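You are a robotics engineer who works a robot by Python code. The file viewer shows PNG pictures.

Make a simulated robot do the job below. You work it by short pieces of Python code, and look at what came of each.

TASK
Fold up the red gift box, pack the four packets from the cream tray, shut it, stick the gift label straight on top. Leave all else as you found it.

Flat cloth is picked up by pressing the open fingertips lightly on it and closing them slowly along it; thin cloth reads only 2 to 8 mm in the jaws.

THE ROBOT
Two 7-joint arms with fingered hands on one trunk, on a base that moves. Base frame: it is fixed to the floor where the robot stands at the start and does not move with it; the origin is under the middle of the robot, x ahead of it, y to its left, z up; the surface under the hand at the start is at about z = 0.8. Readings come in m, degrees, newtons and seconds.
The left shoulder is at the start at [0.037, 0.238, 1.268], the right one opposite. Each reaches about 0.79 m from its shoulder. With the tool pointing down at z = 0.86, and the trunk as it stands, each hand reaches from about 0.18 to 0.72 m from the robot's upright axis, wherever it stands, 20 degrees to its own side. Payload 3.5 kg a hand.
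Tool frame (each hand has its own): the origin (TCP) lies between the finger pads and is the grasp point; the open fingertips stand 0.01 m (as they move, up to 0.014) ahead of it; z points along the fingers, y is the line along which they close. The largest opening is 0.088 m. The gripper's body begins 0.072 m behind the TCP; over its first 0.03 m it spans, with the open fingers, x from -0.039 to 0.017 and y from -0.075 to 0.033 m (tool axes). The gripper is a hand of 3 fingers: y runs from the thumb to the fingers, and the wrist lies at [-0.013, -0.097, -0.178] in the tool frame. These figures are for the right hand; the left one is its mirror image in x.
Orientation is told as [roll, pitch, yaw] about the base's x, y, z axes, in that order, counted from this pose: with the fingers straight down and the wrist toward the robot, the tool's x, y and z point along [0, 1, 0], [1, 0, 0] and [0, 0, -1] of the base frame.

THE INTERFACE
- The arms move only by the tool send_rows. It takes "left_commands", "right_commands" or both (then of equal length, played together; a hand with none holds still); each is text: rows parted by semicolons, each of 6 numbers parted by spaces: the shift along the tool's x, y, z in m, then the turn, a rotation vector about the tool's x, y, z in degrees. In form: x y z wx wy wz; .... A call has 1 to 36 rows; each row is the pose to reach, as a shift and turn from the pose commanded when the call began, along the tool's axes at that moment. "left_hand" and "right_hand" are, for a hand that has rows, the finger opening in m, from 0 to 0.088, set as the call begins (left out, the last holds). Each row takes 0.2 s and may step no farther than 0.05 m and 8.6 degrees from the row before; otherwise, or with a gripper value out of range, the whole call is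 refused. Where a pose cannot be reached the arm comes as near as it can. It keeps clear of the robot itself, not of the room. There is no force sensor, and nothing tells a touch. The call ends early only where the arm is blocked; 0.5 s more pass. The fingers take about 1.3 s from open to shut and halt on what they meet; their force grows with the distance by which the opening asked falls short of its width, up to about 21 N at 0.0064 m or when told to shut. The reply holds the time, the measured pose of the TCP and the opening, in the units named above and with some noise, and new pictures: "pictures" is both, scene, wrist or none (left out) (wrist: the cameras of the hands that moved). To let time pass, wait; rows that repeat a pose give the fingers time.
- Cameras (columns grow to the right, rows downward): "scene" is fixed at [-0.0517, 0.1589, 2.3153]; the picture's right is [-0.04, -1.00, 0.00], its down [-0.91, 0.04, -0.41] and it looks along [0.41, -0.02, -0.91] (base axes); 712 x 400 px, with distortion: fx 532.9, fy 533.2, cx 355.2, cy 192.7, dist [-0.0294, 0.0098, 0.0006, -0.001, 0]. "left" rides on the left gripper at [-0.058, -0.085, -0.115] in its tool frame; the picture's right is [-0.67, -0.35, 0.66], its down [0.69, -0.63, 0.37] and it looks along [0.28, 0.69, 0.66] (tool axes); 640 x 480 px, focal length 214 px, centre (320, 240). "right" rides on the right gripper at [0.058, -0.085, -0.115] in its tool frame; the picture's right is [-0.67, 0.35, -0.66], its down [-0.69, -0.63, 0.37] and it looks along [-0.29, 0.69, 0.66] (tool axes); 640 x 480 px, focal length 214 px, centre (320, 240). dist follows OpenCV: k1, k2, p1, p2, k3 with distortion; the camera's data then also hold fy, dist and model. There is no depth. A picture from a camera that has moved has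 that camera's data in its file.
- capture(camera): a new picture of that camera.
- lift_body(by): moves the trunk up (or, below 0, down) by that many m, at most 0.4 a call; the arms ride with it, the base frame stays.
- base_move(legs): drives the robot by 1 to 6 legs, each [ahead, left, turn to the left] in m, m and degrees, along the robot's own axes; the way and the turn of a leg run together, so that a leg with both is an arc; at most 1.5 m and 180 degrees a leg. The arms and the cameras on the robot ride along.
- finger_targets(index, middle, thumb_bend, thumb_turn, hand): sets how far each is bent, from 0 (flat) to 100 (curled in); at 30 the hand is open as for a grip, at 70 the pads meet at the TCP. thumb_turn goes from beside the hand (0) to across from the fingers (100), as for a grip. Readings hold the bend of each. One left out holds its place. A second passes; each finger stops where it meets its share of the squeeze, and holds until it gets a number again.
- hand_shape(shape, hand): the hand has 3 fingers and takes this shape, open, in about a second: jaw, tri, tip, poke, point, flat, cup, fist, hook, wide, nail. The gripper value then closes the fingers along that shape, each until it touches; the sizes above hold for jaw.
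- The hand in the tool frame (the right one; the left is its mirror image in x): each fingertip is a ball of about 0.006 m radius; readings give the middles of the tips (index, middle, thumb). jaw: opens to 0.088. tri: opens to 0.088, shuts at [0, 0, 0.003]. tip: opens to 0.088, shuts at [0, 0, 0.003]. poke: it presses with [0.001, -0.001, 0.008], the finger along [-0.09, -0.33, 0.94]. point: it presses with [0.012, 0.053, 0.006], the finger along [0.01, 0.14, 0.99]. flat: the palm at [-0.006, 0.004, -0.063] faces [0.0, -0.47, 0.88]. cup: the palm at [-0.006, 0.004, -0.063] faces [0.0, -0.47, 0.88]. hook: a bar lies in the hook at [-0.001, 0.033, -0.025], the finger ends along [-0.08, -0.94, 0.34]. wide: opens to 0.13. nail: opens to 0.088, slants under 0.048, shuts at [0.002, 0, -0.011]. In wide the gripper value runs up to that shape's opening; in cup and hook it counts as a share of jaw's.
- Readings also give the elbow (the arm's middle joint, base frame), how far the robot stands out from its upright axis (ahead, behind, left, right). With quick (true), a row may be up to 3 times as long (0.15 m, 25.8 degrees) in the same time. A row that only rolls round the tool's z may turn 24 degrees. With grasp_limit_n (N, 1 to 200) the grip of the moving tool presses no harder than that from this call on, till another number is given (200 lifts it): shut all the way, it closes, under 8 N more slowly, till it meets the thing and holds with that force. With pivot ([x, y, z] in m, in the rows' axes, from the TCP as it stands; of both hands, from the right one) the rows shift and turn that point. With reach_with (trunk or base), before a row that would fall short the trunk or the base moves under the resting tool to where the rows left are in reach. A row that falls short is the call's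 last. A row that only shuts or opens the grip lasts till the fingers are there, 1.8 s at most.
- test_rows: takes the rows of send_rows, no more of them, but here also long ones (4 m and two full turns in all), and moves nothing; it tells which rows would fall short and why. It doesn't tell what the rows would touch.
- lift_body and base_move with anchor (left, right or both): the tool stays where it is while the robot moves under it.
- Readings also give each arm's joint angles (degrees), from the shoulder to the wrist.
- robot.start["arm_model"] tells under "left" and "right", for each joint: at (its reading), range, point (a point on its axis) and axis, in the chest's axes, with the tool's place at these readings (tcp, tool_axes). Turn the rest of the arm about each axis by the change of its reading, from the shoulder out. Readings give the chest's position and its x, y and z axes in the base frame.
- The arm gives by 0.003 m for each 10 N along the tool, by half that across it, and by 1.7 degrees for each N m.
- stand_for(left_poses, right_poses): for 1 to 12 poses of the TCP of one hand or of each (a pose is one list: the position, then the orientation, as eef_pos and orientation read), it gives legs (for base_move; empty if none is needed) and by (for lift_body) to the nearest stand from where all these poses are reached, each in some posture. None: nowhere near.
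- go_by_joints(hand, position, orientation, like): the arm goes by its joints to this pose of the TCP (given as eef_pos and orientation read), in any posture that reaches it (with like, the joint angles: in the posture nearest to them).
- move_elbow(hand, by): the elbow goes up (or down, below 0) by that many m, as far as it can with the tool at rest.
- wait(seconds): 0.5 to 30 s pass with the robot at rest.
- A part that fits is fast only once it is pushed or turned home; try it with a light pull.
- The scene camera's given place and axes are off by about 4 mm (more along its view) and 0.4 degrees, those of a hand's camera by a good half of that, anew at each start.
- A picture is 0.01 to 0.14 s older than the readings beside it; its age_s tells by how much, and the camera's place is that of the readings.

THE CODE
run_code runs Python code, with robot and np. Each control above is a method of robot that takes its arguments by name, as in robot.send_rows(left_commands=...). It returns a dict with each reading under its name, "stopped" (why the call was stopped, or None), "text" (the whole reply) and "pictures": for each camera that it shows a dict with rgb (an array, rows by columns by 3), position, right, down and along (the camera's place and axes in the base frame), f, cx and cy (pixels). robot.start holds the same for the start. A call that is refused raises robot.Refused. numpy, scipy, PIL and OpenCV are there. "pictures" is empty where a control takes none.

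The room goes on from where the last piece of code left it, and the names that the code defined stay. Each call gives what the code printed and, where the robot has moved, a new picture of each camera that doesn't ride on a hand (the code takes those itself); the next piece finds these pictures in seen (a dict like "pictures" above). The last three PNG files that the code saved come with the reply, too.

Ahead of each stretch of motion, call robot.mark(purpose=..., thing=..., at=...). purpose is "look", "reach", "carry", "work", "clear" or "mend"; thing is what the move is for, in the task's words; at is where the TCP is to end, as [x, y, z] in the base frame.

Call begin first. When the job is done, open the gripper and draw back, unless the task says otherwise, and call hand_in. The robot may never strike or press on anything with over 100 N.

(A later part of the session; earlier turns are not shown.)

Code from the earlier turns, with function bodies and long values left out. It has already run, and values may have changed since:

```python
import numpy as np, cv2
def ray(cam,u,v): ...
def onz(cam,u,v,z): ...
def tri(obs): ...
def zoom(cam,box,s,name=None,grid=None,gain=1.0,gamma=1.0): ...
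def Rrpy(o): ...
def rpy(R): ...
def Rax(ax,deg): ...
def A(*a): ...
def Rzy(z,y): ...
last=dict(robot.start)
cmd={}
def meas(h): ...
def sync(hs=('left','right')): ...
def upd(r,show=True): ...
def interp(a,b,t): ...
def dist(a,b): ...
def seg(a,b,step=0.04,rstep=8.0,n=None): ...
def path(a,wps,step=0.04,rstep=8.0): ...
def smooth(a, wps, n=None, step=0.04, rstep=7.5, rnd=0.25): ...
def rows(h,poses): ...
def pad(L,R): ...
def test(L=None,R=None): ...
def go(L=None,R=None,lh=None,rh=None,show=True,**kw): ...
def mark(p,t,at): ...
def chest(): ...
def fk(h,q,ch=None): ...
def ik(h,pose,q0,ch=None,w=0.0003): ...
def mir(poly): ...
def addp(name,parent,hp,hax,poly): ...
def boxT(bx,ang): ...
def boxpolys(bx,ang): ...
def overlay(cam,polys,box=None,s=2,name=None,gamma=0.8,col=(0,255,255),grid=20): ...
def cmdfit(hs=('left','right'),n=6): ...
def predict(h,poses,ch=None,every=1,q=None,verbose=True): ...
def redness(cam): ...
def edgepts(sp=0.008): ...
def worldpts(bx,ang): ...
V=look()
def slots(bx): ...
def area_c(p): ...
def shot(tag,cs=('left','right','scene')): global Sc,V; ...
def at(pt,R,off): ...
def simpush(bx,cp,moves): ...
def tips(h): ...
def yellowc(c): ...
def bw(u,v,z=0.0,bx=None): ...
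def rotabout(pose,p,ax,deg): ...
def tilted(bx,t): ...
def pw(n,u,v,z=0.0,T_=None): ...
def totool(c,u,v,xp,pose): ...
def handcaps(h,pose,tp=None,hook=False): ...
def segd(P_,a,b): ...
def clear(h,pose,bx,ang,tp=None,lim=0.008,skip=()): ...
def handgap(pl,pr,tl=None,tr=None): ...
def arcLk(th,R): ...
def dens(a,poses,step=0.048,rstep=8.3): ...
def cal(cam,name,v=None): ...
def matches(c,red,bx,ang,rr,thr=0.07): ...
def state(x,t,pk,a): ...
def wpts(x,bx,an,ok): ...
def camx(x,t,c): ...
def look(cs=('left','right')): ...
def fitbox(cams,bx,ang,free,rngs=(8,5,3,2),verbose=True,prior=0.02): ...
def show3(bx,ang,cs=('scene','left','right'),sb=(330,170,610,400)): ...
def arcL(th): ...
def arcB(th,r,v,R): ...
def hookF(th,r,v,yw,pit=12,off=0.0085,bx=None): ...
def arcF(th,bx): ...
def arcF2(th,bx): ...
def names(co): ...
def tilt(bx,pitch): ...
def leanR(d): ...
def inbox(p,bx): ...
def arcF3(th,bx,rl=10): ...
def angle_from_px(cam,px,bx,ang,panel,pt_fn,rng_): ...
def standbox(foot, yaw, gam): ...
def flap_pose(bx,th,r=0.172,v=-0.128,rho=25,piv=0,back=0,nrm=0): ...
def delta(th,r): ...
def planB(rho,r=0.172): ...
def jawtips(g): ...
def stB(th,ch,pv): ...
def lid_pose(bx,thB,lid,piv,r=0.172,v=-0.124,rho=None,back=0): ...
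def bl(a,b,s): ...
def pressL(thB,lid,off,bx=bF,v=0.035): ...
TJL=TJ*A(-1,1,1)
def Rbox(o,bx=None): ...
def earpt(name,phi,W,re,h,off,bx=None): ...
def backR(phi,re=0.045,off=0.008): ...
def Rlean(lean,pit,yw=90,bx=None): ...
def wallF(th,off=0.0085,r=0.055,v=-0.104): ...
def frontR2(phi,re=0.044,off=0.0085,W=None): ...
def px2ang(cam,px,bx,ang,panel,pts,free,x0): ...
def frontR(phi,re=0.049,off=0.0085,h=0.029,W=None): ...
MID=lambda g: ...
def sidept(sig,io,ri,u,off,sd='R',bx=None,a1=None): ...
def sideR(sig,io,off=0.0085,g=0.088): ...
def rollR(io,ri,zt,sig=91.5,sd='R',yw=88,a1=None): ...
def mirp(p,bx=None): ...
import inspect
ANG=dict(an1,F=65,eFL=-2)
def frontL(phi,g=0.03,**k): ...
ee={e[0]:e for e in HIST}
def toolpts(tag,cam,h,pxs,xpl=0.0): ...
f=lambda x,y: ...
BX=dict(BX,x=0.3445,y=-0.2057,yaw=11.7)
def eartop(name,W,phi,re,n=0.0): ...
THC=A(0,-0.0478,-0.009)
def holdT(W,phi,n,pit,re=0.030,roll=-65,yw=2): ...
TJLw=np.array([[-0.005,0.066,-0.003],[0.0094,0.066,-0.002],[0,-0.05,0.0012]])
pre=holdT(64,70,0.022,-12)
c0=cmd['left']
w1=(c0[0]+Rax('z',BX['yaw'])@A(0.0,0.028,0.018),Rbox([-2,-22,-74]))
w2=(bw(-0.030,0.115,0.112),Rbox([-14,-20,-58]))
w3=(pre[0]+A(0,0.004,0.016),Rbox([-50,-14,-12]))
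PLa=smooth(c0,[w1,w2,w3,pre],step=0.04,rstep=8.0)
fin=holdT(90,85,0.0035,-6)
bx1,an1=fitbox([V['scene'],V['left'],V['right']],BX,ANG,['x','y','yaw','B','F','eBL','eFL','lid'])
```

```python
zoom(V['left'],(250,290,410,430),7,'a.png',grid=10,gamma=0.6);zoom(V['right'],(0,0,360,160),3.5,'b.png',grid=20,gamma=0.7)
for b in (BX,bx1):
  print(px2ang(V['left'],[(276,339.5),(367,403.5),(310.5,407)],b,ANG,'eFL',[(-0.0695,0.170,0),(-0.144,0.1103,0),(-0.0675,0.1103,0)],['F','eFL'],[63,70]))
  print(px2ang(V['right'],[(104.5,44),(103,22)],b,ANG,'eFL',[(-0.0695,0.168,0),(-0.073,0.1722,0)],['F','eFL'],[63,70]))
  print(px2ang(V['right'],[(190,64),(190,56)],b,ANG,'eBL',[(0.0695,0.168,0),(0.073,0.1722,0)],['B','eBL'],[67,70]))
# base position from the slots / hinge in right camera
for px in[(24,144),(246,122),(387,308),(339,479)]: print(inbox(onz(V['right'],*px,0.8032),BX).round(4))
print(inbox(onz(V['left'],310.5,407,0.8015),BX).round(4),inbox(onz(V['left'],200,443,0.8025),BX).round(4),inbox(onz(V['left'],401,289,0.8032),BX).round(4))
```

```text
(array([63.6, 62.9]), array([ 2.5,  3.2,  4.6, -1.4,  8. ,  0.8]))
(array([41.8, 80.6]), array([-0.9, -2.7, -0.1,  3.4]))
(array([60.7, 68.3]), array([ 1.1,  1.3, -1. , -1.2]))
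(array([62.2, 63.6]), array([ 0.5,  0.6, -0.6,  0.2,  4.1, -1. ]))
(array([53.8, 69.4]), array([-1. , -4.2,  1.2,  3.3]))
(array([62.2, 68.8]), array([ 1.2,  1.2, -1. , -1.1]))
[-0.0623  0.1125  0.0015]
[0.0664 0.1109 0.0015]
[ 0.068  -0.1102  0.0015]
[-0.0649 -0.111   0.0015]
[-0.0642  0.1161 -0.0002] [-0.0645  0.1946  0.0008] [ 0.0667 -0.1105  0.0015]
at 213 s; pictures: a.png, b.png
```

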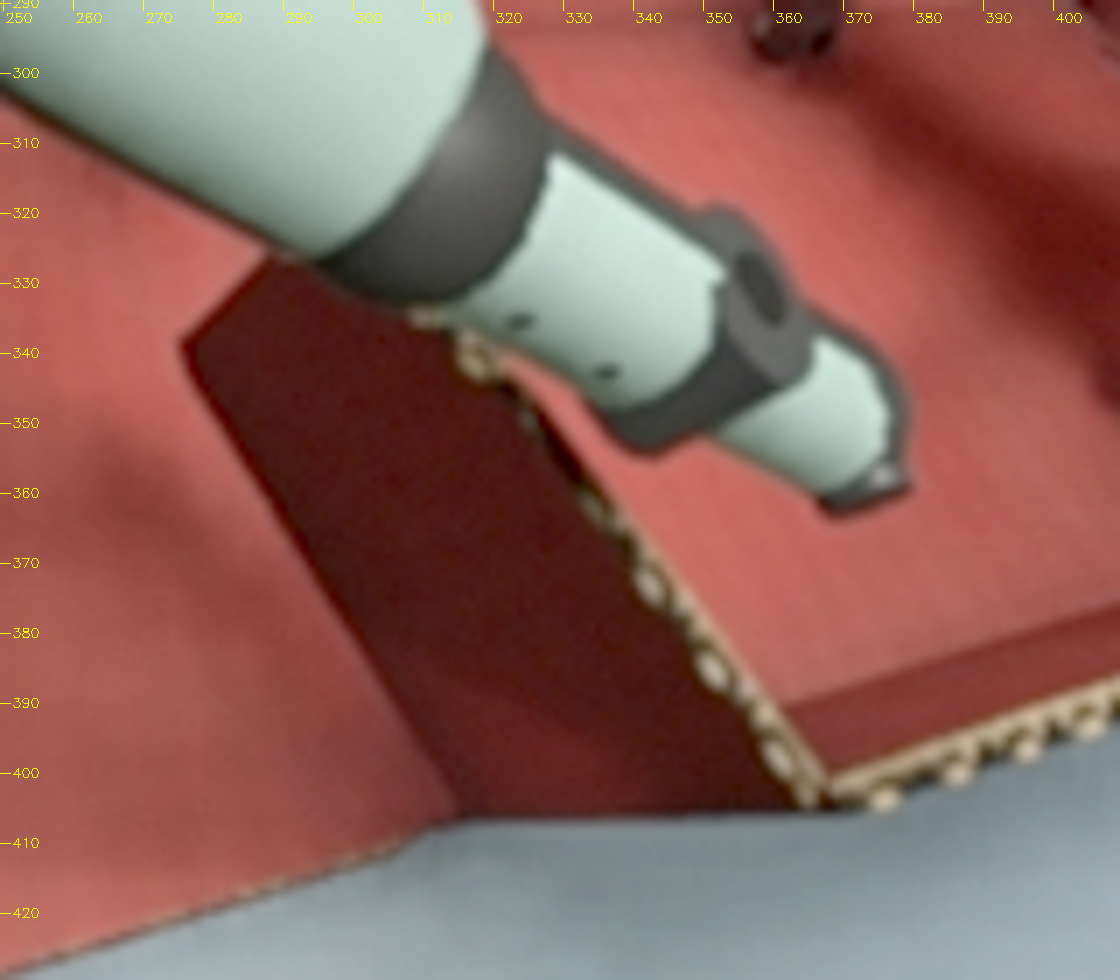

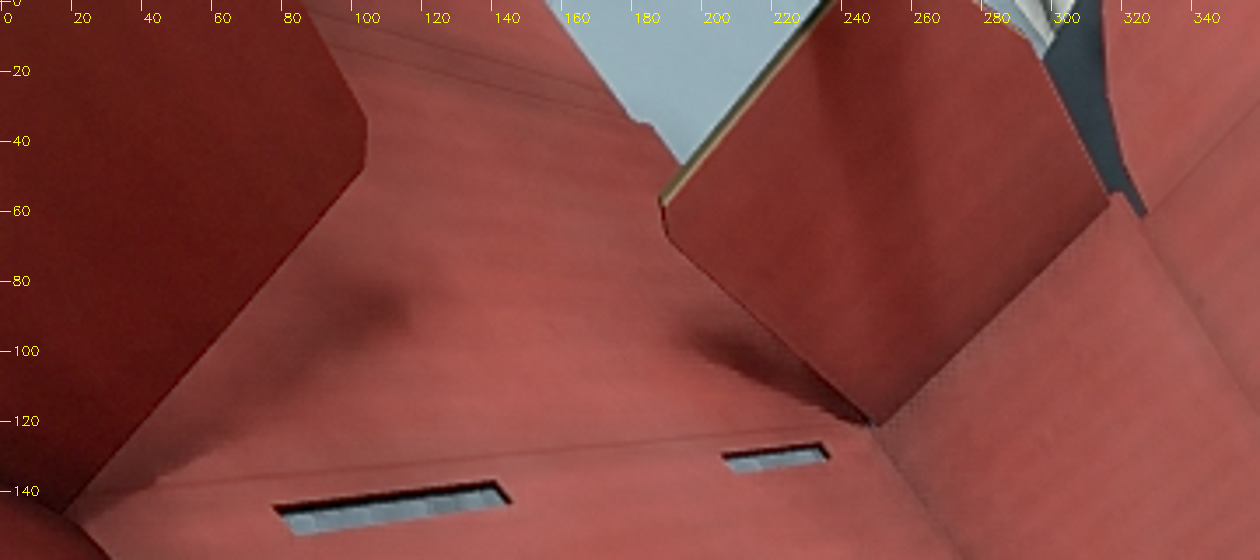

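```python
BX=dict(BX,x=0.345,y=-0.2048,yaw=11.1);ANG.update(F=62.5,eFL=64,B=66,eBL=69)
THC=A(0,-0.0475,-0.011)
fin=holdT(90,84,0.0045,-11)
robot.mark(purpose='work',thing='red gift box: front and back walls',at=[float(v) for v in fin[0]])
r=robot.finger_targets(index=19,middle=19,hand='left');upd(r);print(last['left_fingertips'])
PLd=[holdT(62.5,64,0.011,-12),holdT(62.5,64,0.0045,-12),holdT(65,66,0.004,-12),holdT(71,70,0.004,-12),holdT(78,75,0.0042,-12),holdT(85,80,0.0045,-11.5),fin]
tp=np.array(last['left_fingertips'])
for p in PLd: print(inbox(tp@p[1].T+p[0],BX).round(4).tolist(),clear('left',p,BX,ANG,tp,lim=0.008,skip=('eFL',)))
go(PLd)
print(last['left_fingertips'],inbox(tips('left'),BX).round(4))
shot('c7')
bx1,an1=fitbox([V['scene'],V['left'],V['right']],BX,dict(ANG,F=88,eFL=84),['x','y','yaw','B','F','lid'])
show3(bx1,an1)
```

```text
t 213.9 stopped None
left [ 0.2866 -0.1014  0.9069] [-65.2 -12.   13.7] err mm [ 0.  -0.2  0.2] 0.2deg gap 0.096 [20.0, 19.0, 34.0, 98.0] q [14.8, 43.4, -22.4, 120.7, 33.8, -29.5, 89.2] elb [-0.0856, 0.2085, 0.9073]
right [ 0.3517 -0.2263  0.8114] [-0.3 -1.1 21.7] err mm [4.2 2.  5.9] 1.2deg gap 0.0807 [32.0, 30.0, 33.0, 97.0] q [115.9, 19.6, -135.0, 87.6, 50.1, -28.6, 124.1] elb [0.1629, -0.4179, 1.2186]
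[[-0.0057, 0.0605, -0.0033], [0.0097, 0.0648, 0.0001], [-0.0003, -0.0514, 0.001]]
[[0.0236, 0.1177, 0.1123], [0.0309, 0.1214, 0.0982], [-0.0843, 0.1124, 0.0825]] 
[[0.0266, 0.1177, 0.1066], [0.0339, 0.1214, 0.0924], [-0.0813, 0.1124, 0.0767]] 
[[0.0308, 0.1168, 0.1068], [0.0381, 0.1205, 0.0926], [-0.0771, 0.1114, 0.0769]] 
[[0.0402, 0.1149, 0.1074], [0.0475, 0.1185, 0.0933], [-0.0677, 0.1095, 0.0776]] 
[[0.0511, 0.1124, 0.107], [0.0583, 0.116, 0.0928], [-0.0569, 0.107, 0.0772]] middle3/eBL:7
[[0.0618, 0.1098, 0.1044], [0.0689, 0.1135, 0.0901], [-0.0464, 0.1044, 0.0755]] middle3/eBL:4 middle2/eBL:5
[[0.0692, 0.1077, 0.1012], [0.0763, 0.1114, 0.0869], [-0.0392, 0.1023, 0.0732]] middle2/eBL:2 middle3/eBL:3
t 216.1 stopped None
left [ 0.3341 -0.0995  0.886 ] [-65.3 -11.   13. ] err mm [-1.6 -0.   1.1] 0.3deg gap 0.0967 [20.0, 19.0, 34.0, 98.0] q [23.4, 44.5, -28.0, 108.1, 37.6, -21.8, 85.4] elb [-0.0409, 0.205, 0.9208]
right [ 0.3515 -0.226   0.8115] [-0.3 -1.3 21.7] err mm [4.  2.3 6. ] 1.3deg gap 0.0854 [32.0, 30.0, 30.0, 97.0] q [115.9, 19.7, -134.8, 87.7, 49.9, -28.9, 124.4] elb [0.1596, -0.4173, 1.2182]
  | left joints allow a turn about the tool's z of: [320.0, -80.0]
[[-0.0056, 0.0607, -0.0024], [0.0097, 0.0648, 0.0001], [-0.0003, -0.0514, 0.001]] [[ 0.068   0.1072  0.1019]
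 [ 0.0747  0.1116  0.088 ]
 [-0.0408  0.1027  0.0743]]
fit {'x': 0.3454, 'y': -0.2033, 'z': 0.8017, 'yaw': 11.0} {'B': 65.5, 'lid': 5.5, 'F': 83.9, 'eBR': 72.0, 'eFR': 72.0, 'eBL': 69.0, 'eFL': 84.0, 'SR': 38.0, 'spR': 27.0, 'IR': 42.0} n [153, 70, 15] med 0.42
at 216 s; pictures: scene, a.png, l.png, r.png
```

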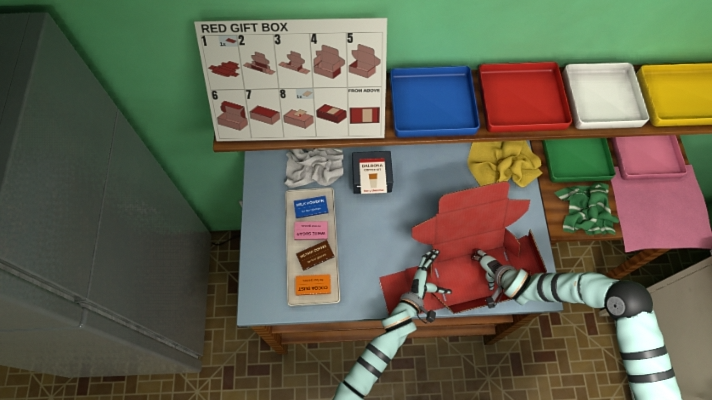

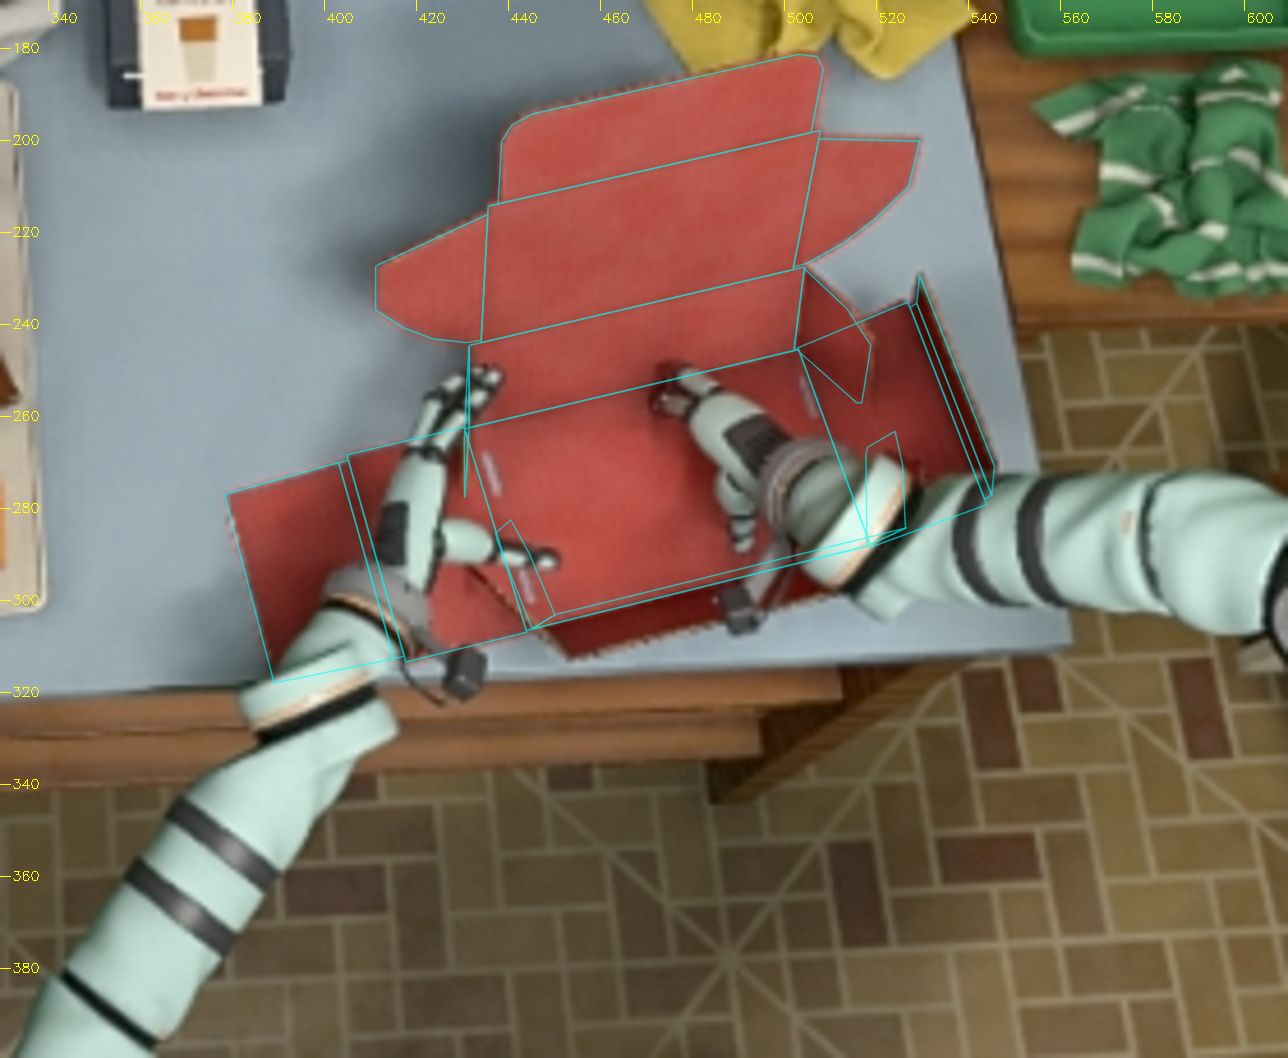

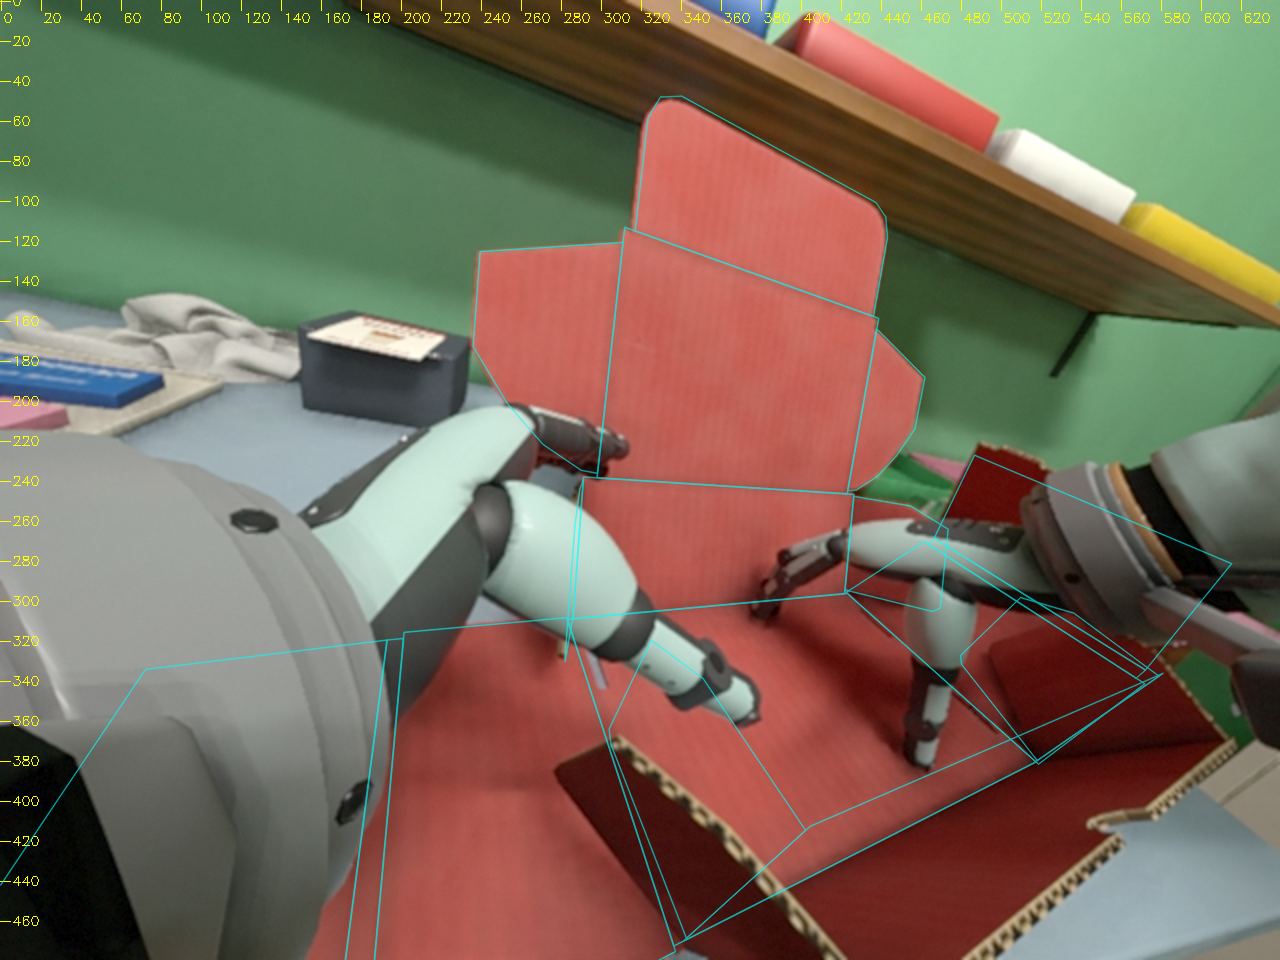

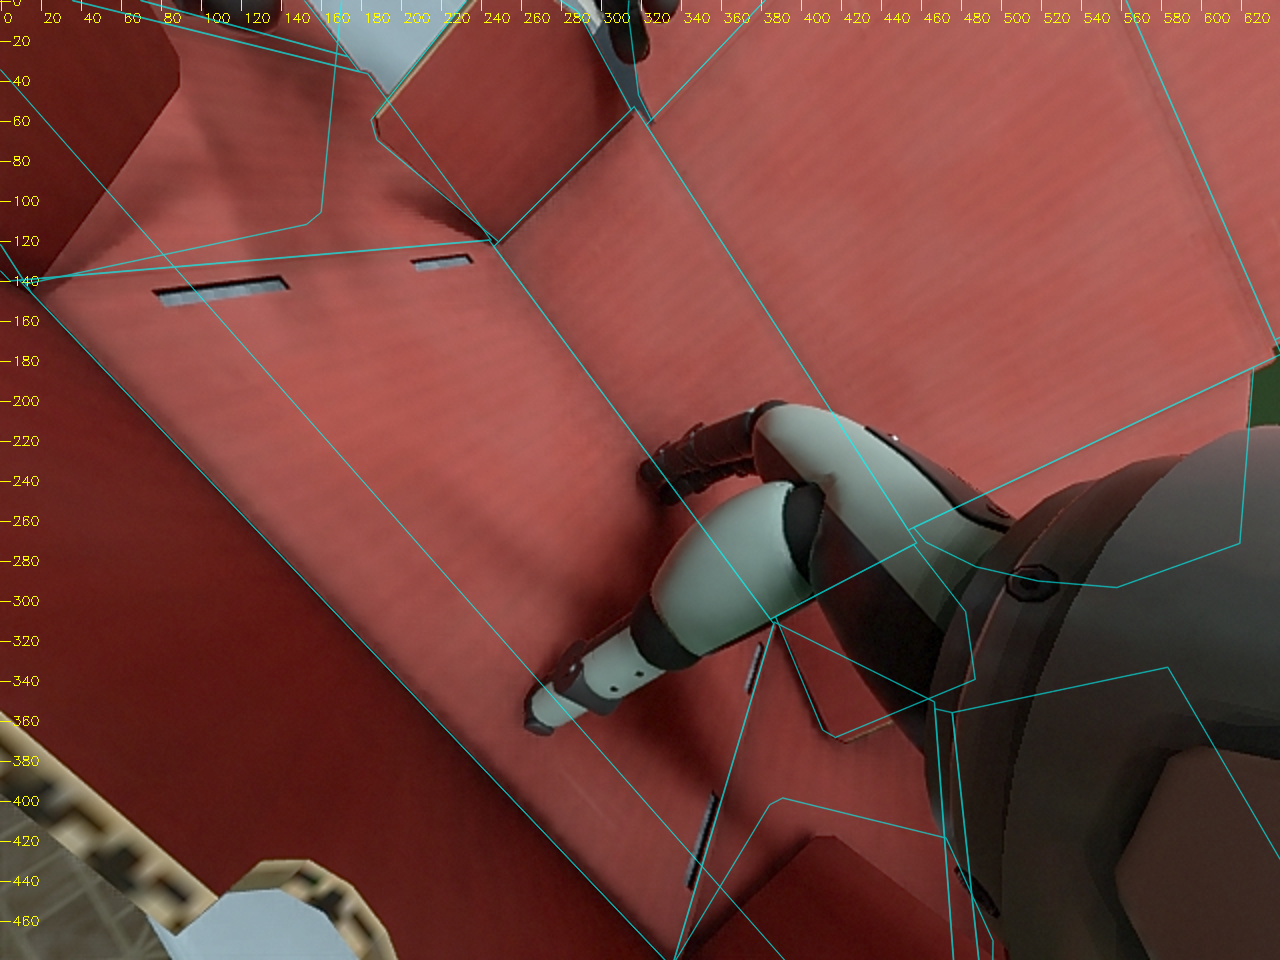

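```python
BX=dict(BX,x=0.3452,y=-0.2043,yaw=11.0)
print(px2ang(V['left'],[(277,385),(308,367.5)],BX,ANG,'eFL',[(-0.0705,0.171,0),(-0.127,0.1722,0)],['F','eFL'],[63,55]))
bx1,an1=fitbox([V['scene'],V['left'],V['right']],BX,dict(ANG,F=63,eFL=56),['F','B','lid'])
zoom(V['left'],(250,290,450,480),5,'a.png',grid=10,gamma=0.6)
tp=np.array(last['left_fingertips'])
for W,ph,n,pit in[(63,56,0.02,-13),(63,56,0.002,-13),(90,85,0.002,-13),(90,85,0.002,-7)]:
    p=holdT(W,ph,n,pit,roll=-86)
    print(inbox(tp@p[1].T+p[0],BX).round(4).tolist(),clear('left',p,BX,dict(ANG,F=W,eFL=ph),tp,lim=0.03))
    print(test([p]));predict('left',seg(cmd['left'],p,0.04,7))
```

```text
(array([65. , 55.7]), array([ 1. ,  0.1, -0.5,  0.1]))
fit {'x': 0.3452, 'y': -0.2043, 'z': 0.8017, 'yaw': 11.0} {'B': 65.5, 'lid': 5.2, 'F': 65.2, 'eBR': 72.0, 'eFR': 72.0, 'eBL': 69.0, 'eFL': 56.0, 'SR': 38.0, 'spR': 27.0, 'IR': 42.0} n [176, 68, 14] med 0.43
[[0.0175, 0.1218, 0.1244], [0.025, 0.1206, 0.1103], [-0.0904, 0.115, 0.0938]] thumb3/eFL:13 thumb3/F:19 thumb2/eFL:23 thumb1/eFL:27 middle3/eBL:28 middle2/eBL:29
every row is in reach
left fingertips at the last pose, as now bent (base frame): [[0.339, -0.081, 0.927], [0.347, -0.081, 0.912], [0.235, -0.108, 0.895]]
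left max err 0.0mm 0.0deg elbow z min 0.920 end [-0.082  0.22   0.921] wrist z 0.885 0.918 q [ 16.  48. -31. 109.  35.   9.  81.]
[[0.0256, 0.1218, 0.1084], [0.0331, 0.1206, 0.0942], [-0.0822, 0.115, 0.0778]] thumb3/eFL:-5 middle2/eBL:11 middle3/eBL:11 thumb2/eFL:12 thumb3/F:14 thumb1/eFL:17 index3/eBL:26 index2/eBL:27 middle1/eBL:27
every row is in reach
left fingertips at the last pose, as now bent (base frame): [[0.347, -0.079, 0.911], [0.355, -0.079, 0.896], [0.243, -0.107, 0.879]]
left max err 0.0mm 0.0deg elbow z min 0.920 end [-0.073  0.218  0.921] wrist z 0.869 0.914 q [ 18.  47. -34. 104.  33.  13.  81.]
[[0.0679, 0.1076, 0.1054], [0.0755, 0.1064, 0.0913], [-0.0399, 0.1008, 0.0748]] thumb3/eFL:-5 middle2/eBL:0 middle3/eBL:2 middle1/eBL:7 wrist/IL:14 index2/eBL:18 thumb2/eFL:18 wrist/TABLE:18 index3/eBL:19 thumb3/F:19 middle3/dL:21 middle3/lid:22 palm/eBL:22 middle3/B:23 flange/IL:24 index1/eBL:25 thumb1/eFL:26 flange/TABLE:27 middle2/dL:27 middle2/B:29
every row is in reach
left fingertips at the last pose, as now bent (base frame): [[0.391, -0.085, 0.908], [0.399, -0.085, 0.893], [0.287, -0.113, 0.876]]
left max err 0.0mm 0.0deg elbow z min 0.923 end [-0.03   0.206  0.929] wrist z 0.866 0.913 q [ 27.  46. -39.  95.  34.  16.  83.]
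[[0.0704, 0.1077, 0.0943], [0.0764, 0.1065, 0.0795], [-0.04, 0.1008, 0.0752]] middle2/eBL:-7 middle3/eBL:-6 thumb3/eFL:-5 middle1/eBL:6 index2/eBL:8 index3/eBL:9 middle3/B:16 middle3/dL:16 middle3/lid:16 index1/eBL:17 thumb2/eFL:18 palm/eBL:19 thumb3/F:19 wrist/IL:19 wrist/TABLE:23 middle2/B:24 middle2/dL:24 thumb1/eFL:25 flange/IL:27 index2/dL:27 index3/dL:27 index3/lid:27 middle2/lid:28 flange/TABLE:29 index3/B:29
every row is in reach
left fingertips at the last pose, as now bent (base frame): [[0.394, -0.084, 0.897], [0.4, -0.085, 0.881], [0.287, -0.113, 0.877]]
left max err 0.0mm 0.0deg elbow z min 0.923 end [-0.029  0.21   0.933] wrist z 0.871 0.915 q [ 27.  47. -39.  96.  39.  11.  86.]
at 216 s; pictures: scene, a.png
```

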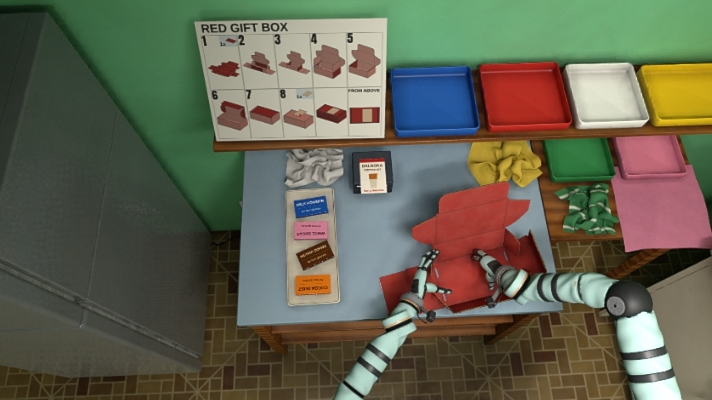

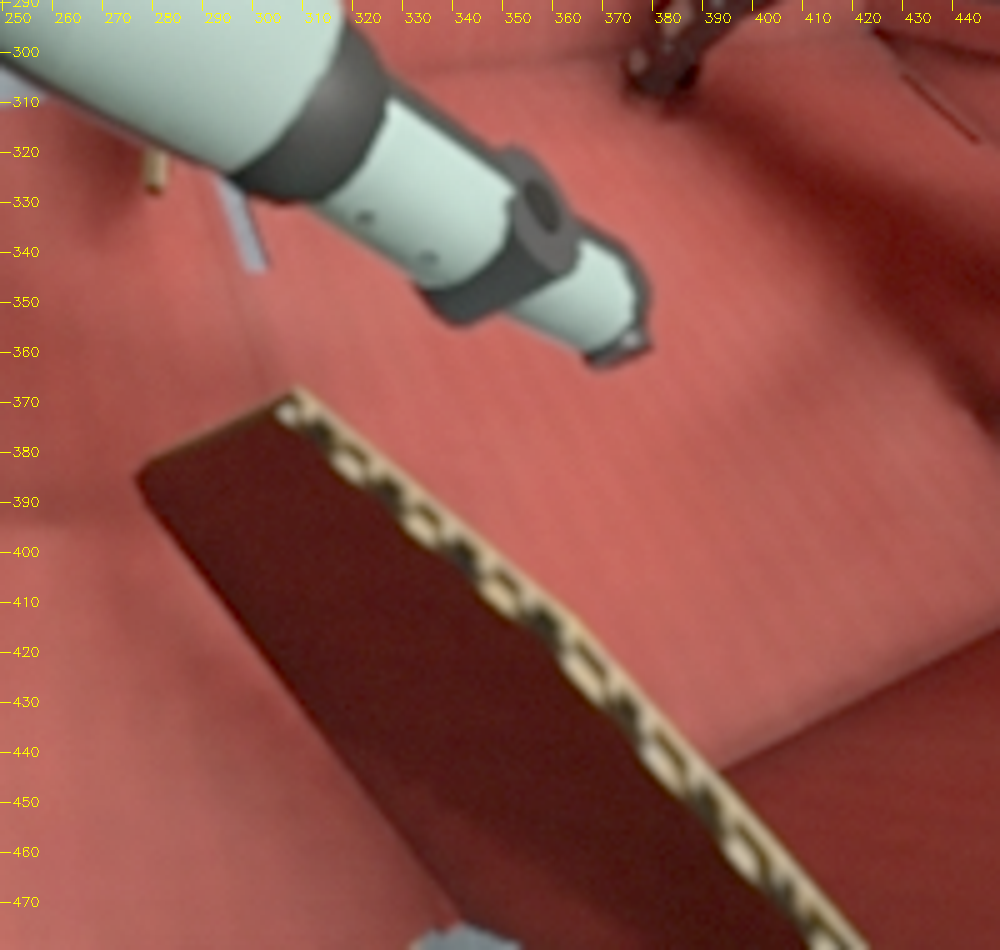

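```python
ANG.update(F=65,eFL=57,B=65.5,lid=5)
RO=-87
land=holdT(65,58,0.002,-13,re=0.028,roll=RO)
c0=cmd['left']
w1=(c0[0]+A(0,0.003,0.024),Rbox([-70,-12,2]))
w2=holdT(65,58,0.026,-13,re=0.028,roll=-84)
w3=holdT(65,58,0.012,-13,re=0.028,roll=RO)
PLa=smooth(c0,[w1,w2,w3,land],step=0.017,rstep=6)
for p in PLa: print(inbox(p[0],BX).round(3),np.round(rpy(p[1])),clear('left',p,BX,ANG,tp,lim=0.012))
robot.mark(purpose='mend',thing='red gift box: top edge of the front left ear',at=[float(v) for v in land[0]])
go(PLa)
print(last['left_fingertips'],inbox(tips('left'),BX).round(4))
shot('c8')
zoom(V['left'],(250,270,450,460),5,'a.png',grid=10,gamma=0.6)
overlay(V['left'],boxpolys(BX,ANG),None,2,'l.png',gamma=0.7);overlay(V['right'],boxpolys(BX,ANG),(0,0,360,200),3.5,'r.png',gamma=0.7);
```

```text
[0.011 0.106 0.092] [-67. -11.  13.] middle2/eBL:10 middle3/eBL:11
[0.005 0.108 0.104] [-71. -12.  13.] 
[-0.008  0.111  0.108] [-75. -12.  13.] 
[-0.023  0.113  0.109] [-79. -13.  13.] 
[-0.037  0.115  0.108] [-84. -13.  13.] 
[-0.033  0.116  0.095] [-87. -13.  13.] thumb3/eFL:2
[-0.03   0.116  0.089] [-87. -13.  13.] thumb3/eFL:-5 middle2/eBL:10 middle3/eBL:11 thumb2/eFL:12
t 217.9 stopped None
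left [ 0.2934 -0.0968  0.8914] [-87.2 -12.8  13.1] err mm [ 0.2 -0.3  0.4] 0.3deg gap 0.0967 [20.0, 19.0, 34.0, 97.0] q [18.5, 47.7, -34.6, 104.2, 35.0, 14.0, 79.8] elb [-0.0696, 0.2186, 0.9212]
right [ 0.3515 -0.2257  0.812 ] [-0.3 -1.2 21.8] err mm [4.  2.6 6.5] 1.2deg gap 0.0804 [32.0, 30.0, 34.0, 97.0] q [115.9, 19.6, -135.0, 87.6, 50.0, -28.6, 124.1] elb [0.1633, -0.4171, 1.2188]
  | left joints allow a turn about the tool's z of: [360.0, -150.0]
[[-0.0056, 0.0607, -0.0024], [0.0097, 0.0648, 0.0001], [-0.0017, -0.0507, 0.0007]] [[ 0.0275  0.1197  0.1087]
 [ 0.0349  0.1182  0.0946]
 [-0.0801  0.1128  0.0801]]
at 218 s; pictures: scene, a.png, l.png, r.png
```

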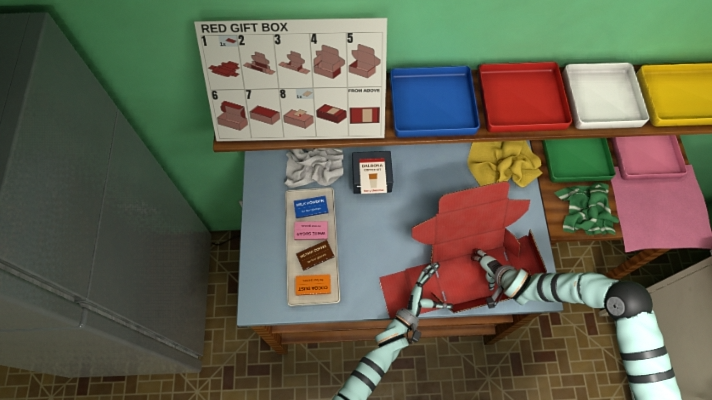

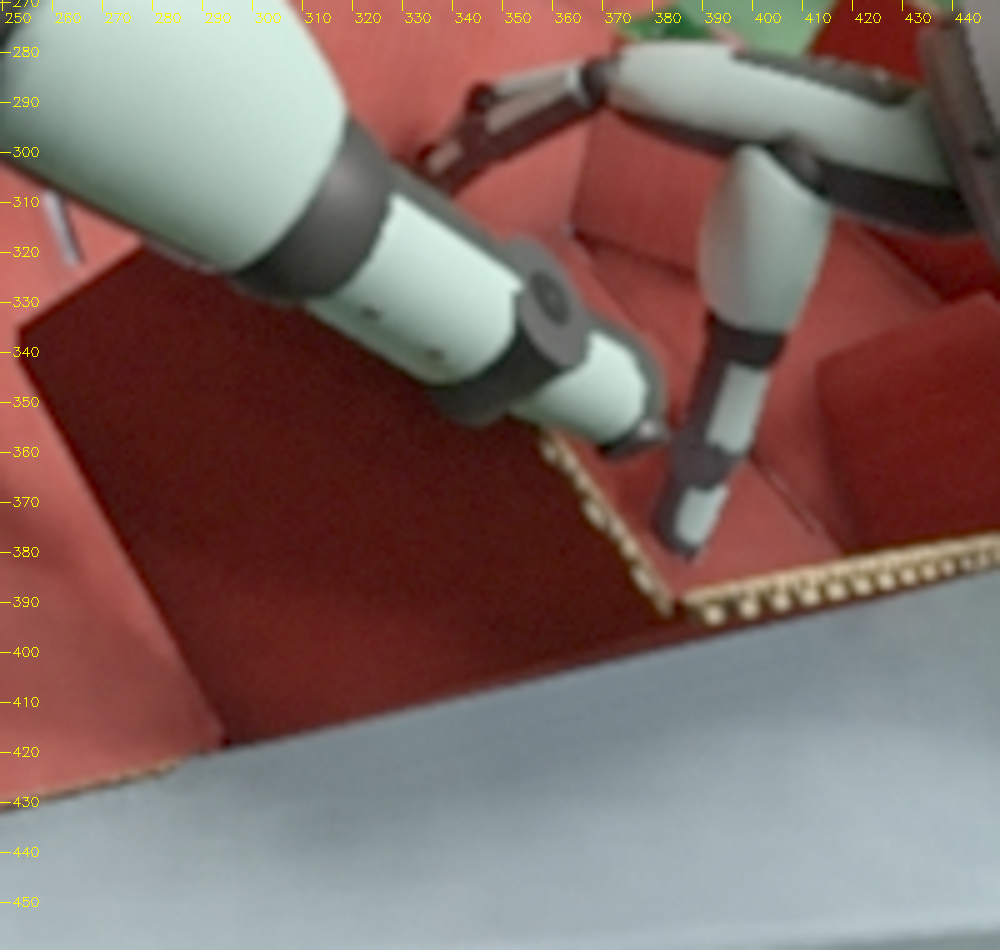

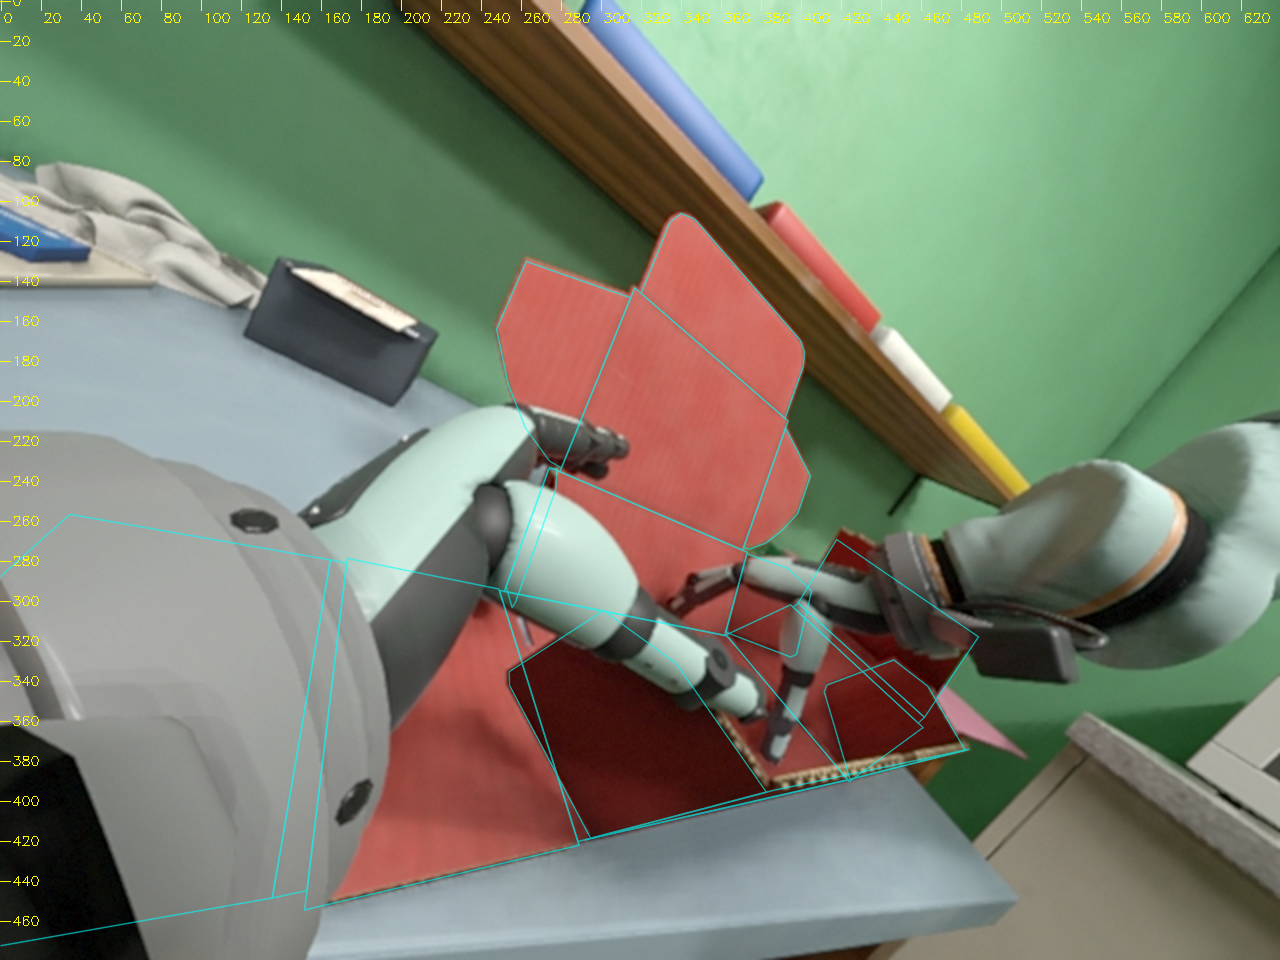

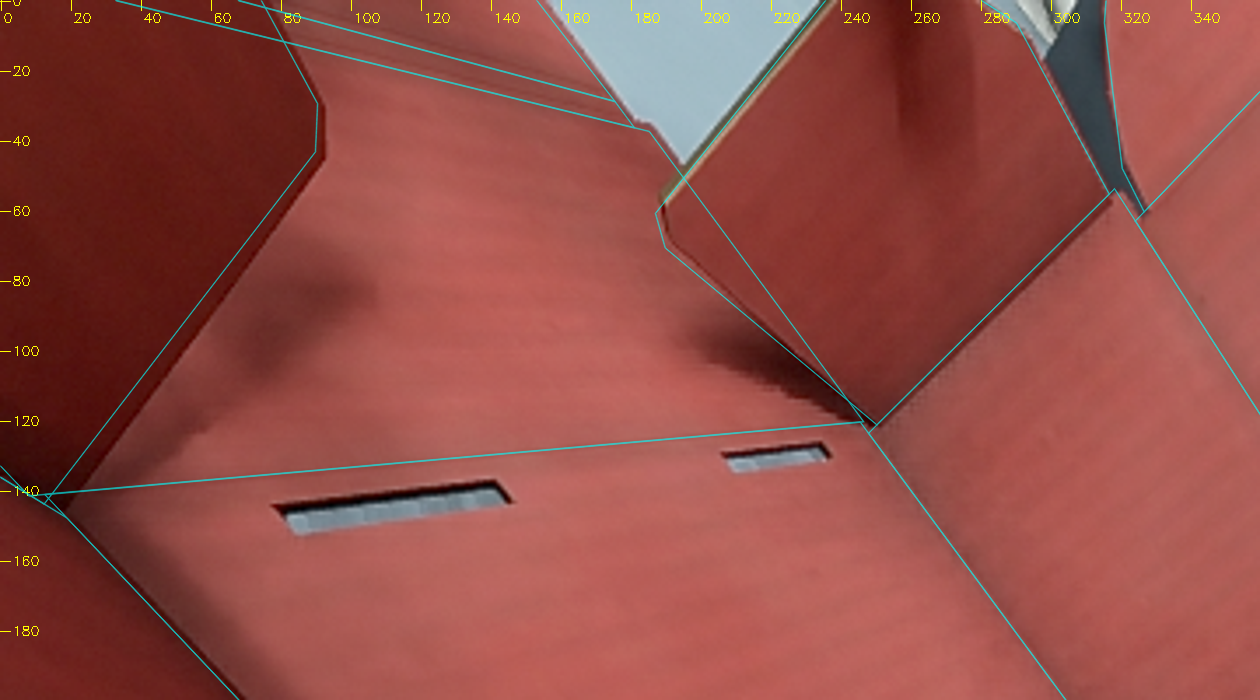

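```python
robot.mark(purpose='work',thing='red gift box: front wall',at=[float(v) for v in holdT(90,85,-0.002,-15,re=0.028,roll=RO)[0]])
PLd=[holdT(65,58,-0.002,-14,re=0.028,roll=RO),holdT(68,63,-0.0025,-14.5,re=0.028,roll=RO),holdT(73,69,-0.0025,-15,re=0.028,roll=RO),holdT(78,75,-0.0025,-15.5,re=0.028,roll=RO)]
for p in PLd: print(clear('left',p,BX,ANG,tp,lim=0.012,skip=('eFL',)))
go(PLd)
print(last['left_fingertips'],inbox(tips('left'),BX).round(4))
shot('c9')
an=dict(ANG,F=78,eFL=75)
zoom(V['left'],(250,270,450,460),5,'a.png',grid=10,gamma=0.6)
overlay(V['left'],boxpolys(BX,an),None,2,'l.png',gamma=0.7);overlay(V['right'],boxpolys(BX,an),None,2,'r.png',gamma=0.7);
```

```text
middle2/eBL:8 middle3/eBL:8
middle2/eBL:6 middle3/eBL:7
middle2/eBL:6 middle3/eBL:7
middle2/eBL:5 middle3/eBL:7 middle1/eBL:10
t 219.9 stopped None
left [ 0.3152 -0.1     0.8889] [-87.2 -15.1  12.8] err mm [-0.8 -0.2 -0.8] 0.5deg gap 0.096 [20.0, 19.0, 33.0, 95.0] q [23.5, 46.9, -37.7, 98.4, 32.9, 18.0, 79.9] elb [-0.0466, 0.2117, 0.9228]
right [ 0.3518 -0.2255  0.8122] [-0.4 -1.3 21.7] err mm [4.3 2.8 6.7] 1.4deg gap 0.0804 [32.0, 30.0, 34.0, 97.0] q [115.9, 19.6, -134.9, 87.5, 50.0, -28.7, 124.3] elb [0.1621, -0.4162, 1.2136]
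  | left joints allow a turn about the tool's z of: [360.0, -150.0]
[[-0.0056, 0.0607, -0.0024], [0.0097, 0.0648, 0.0001], [-0.0059, -0.05, 0.0015]] [[ 0.0475  0.112   0.1085]
 [ 0.0555  0.1105  0.0947]
 [-0.0593  0.1048  0.0798]]
at 220 s; pictures: scene, a.png, l.png, r.png
```

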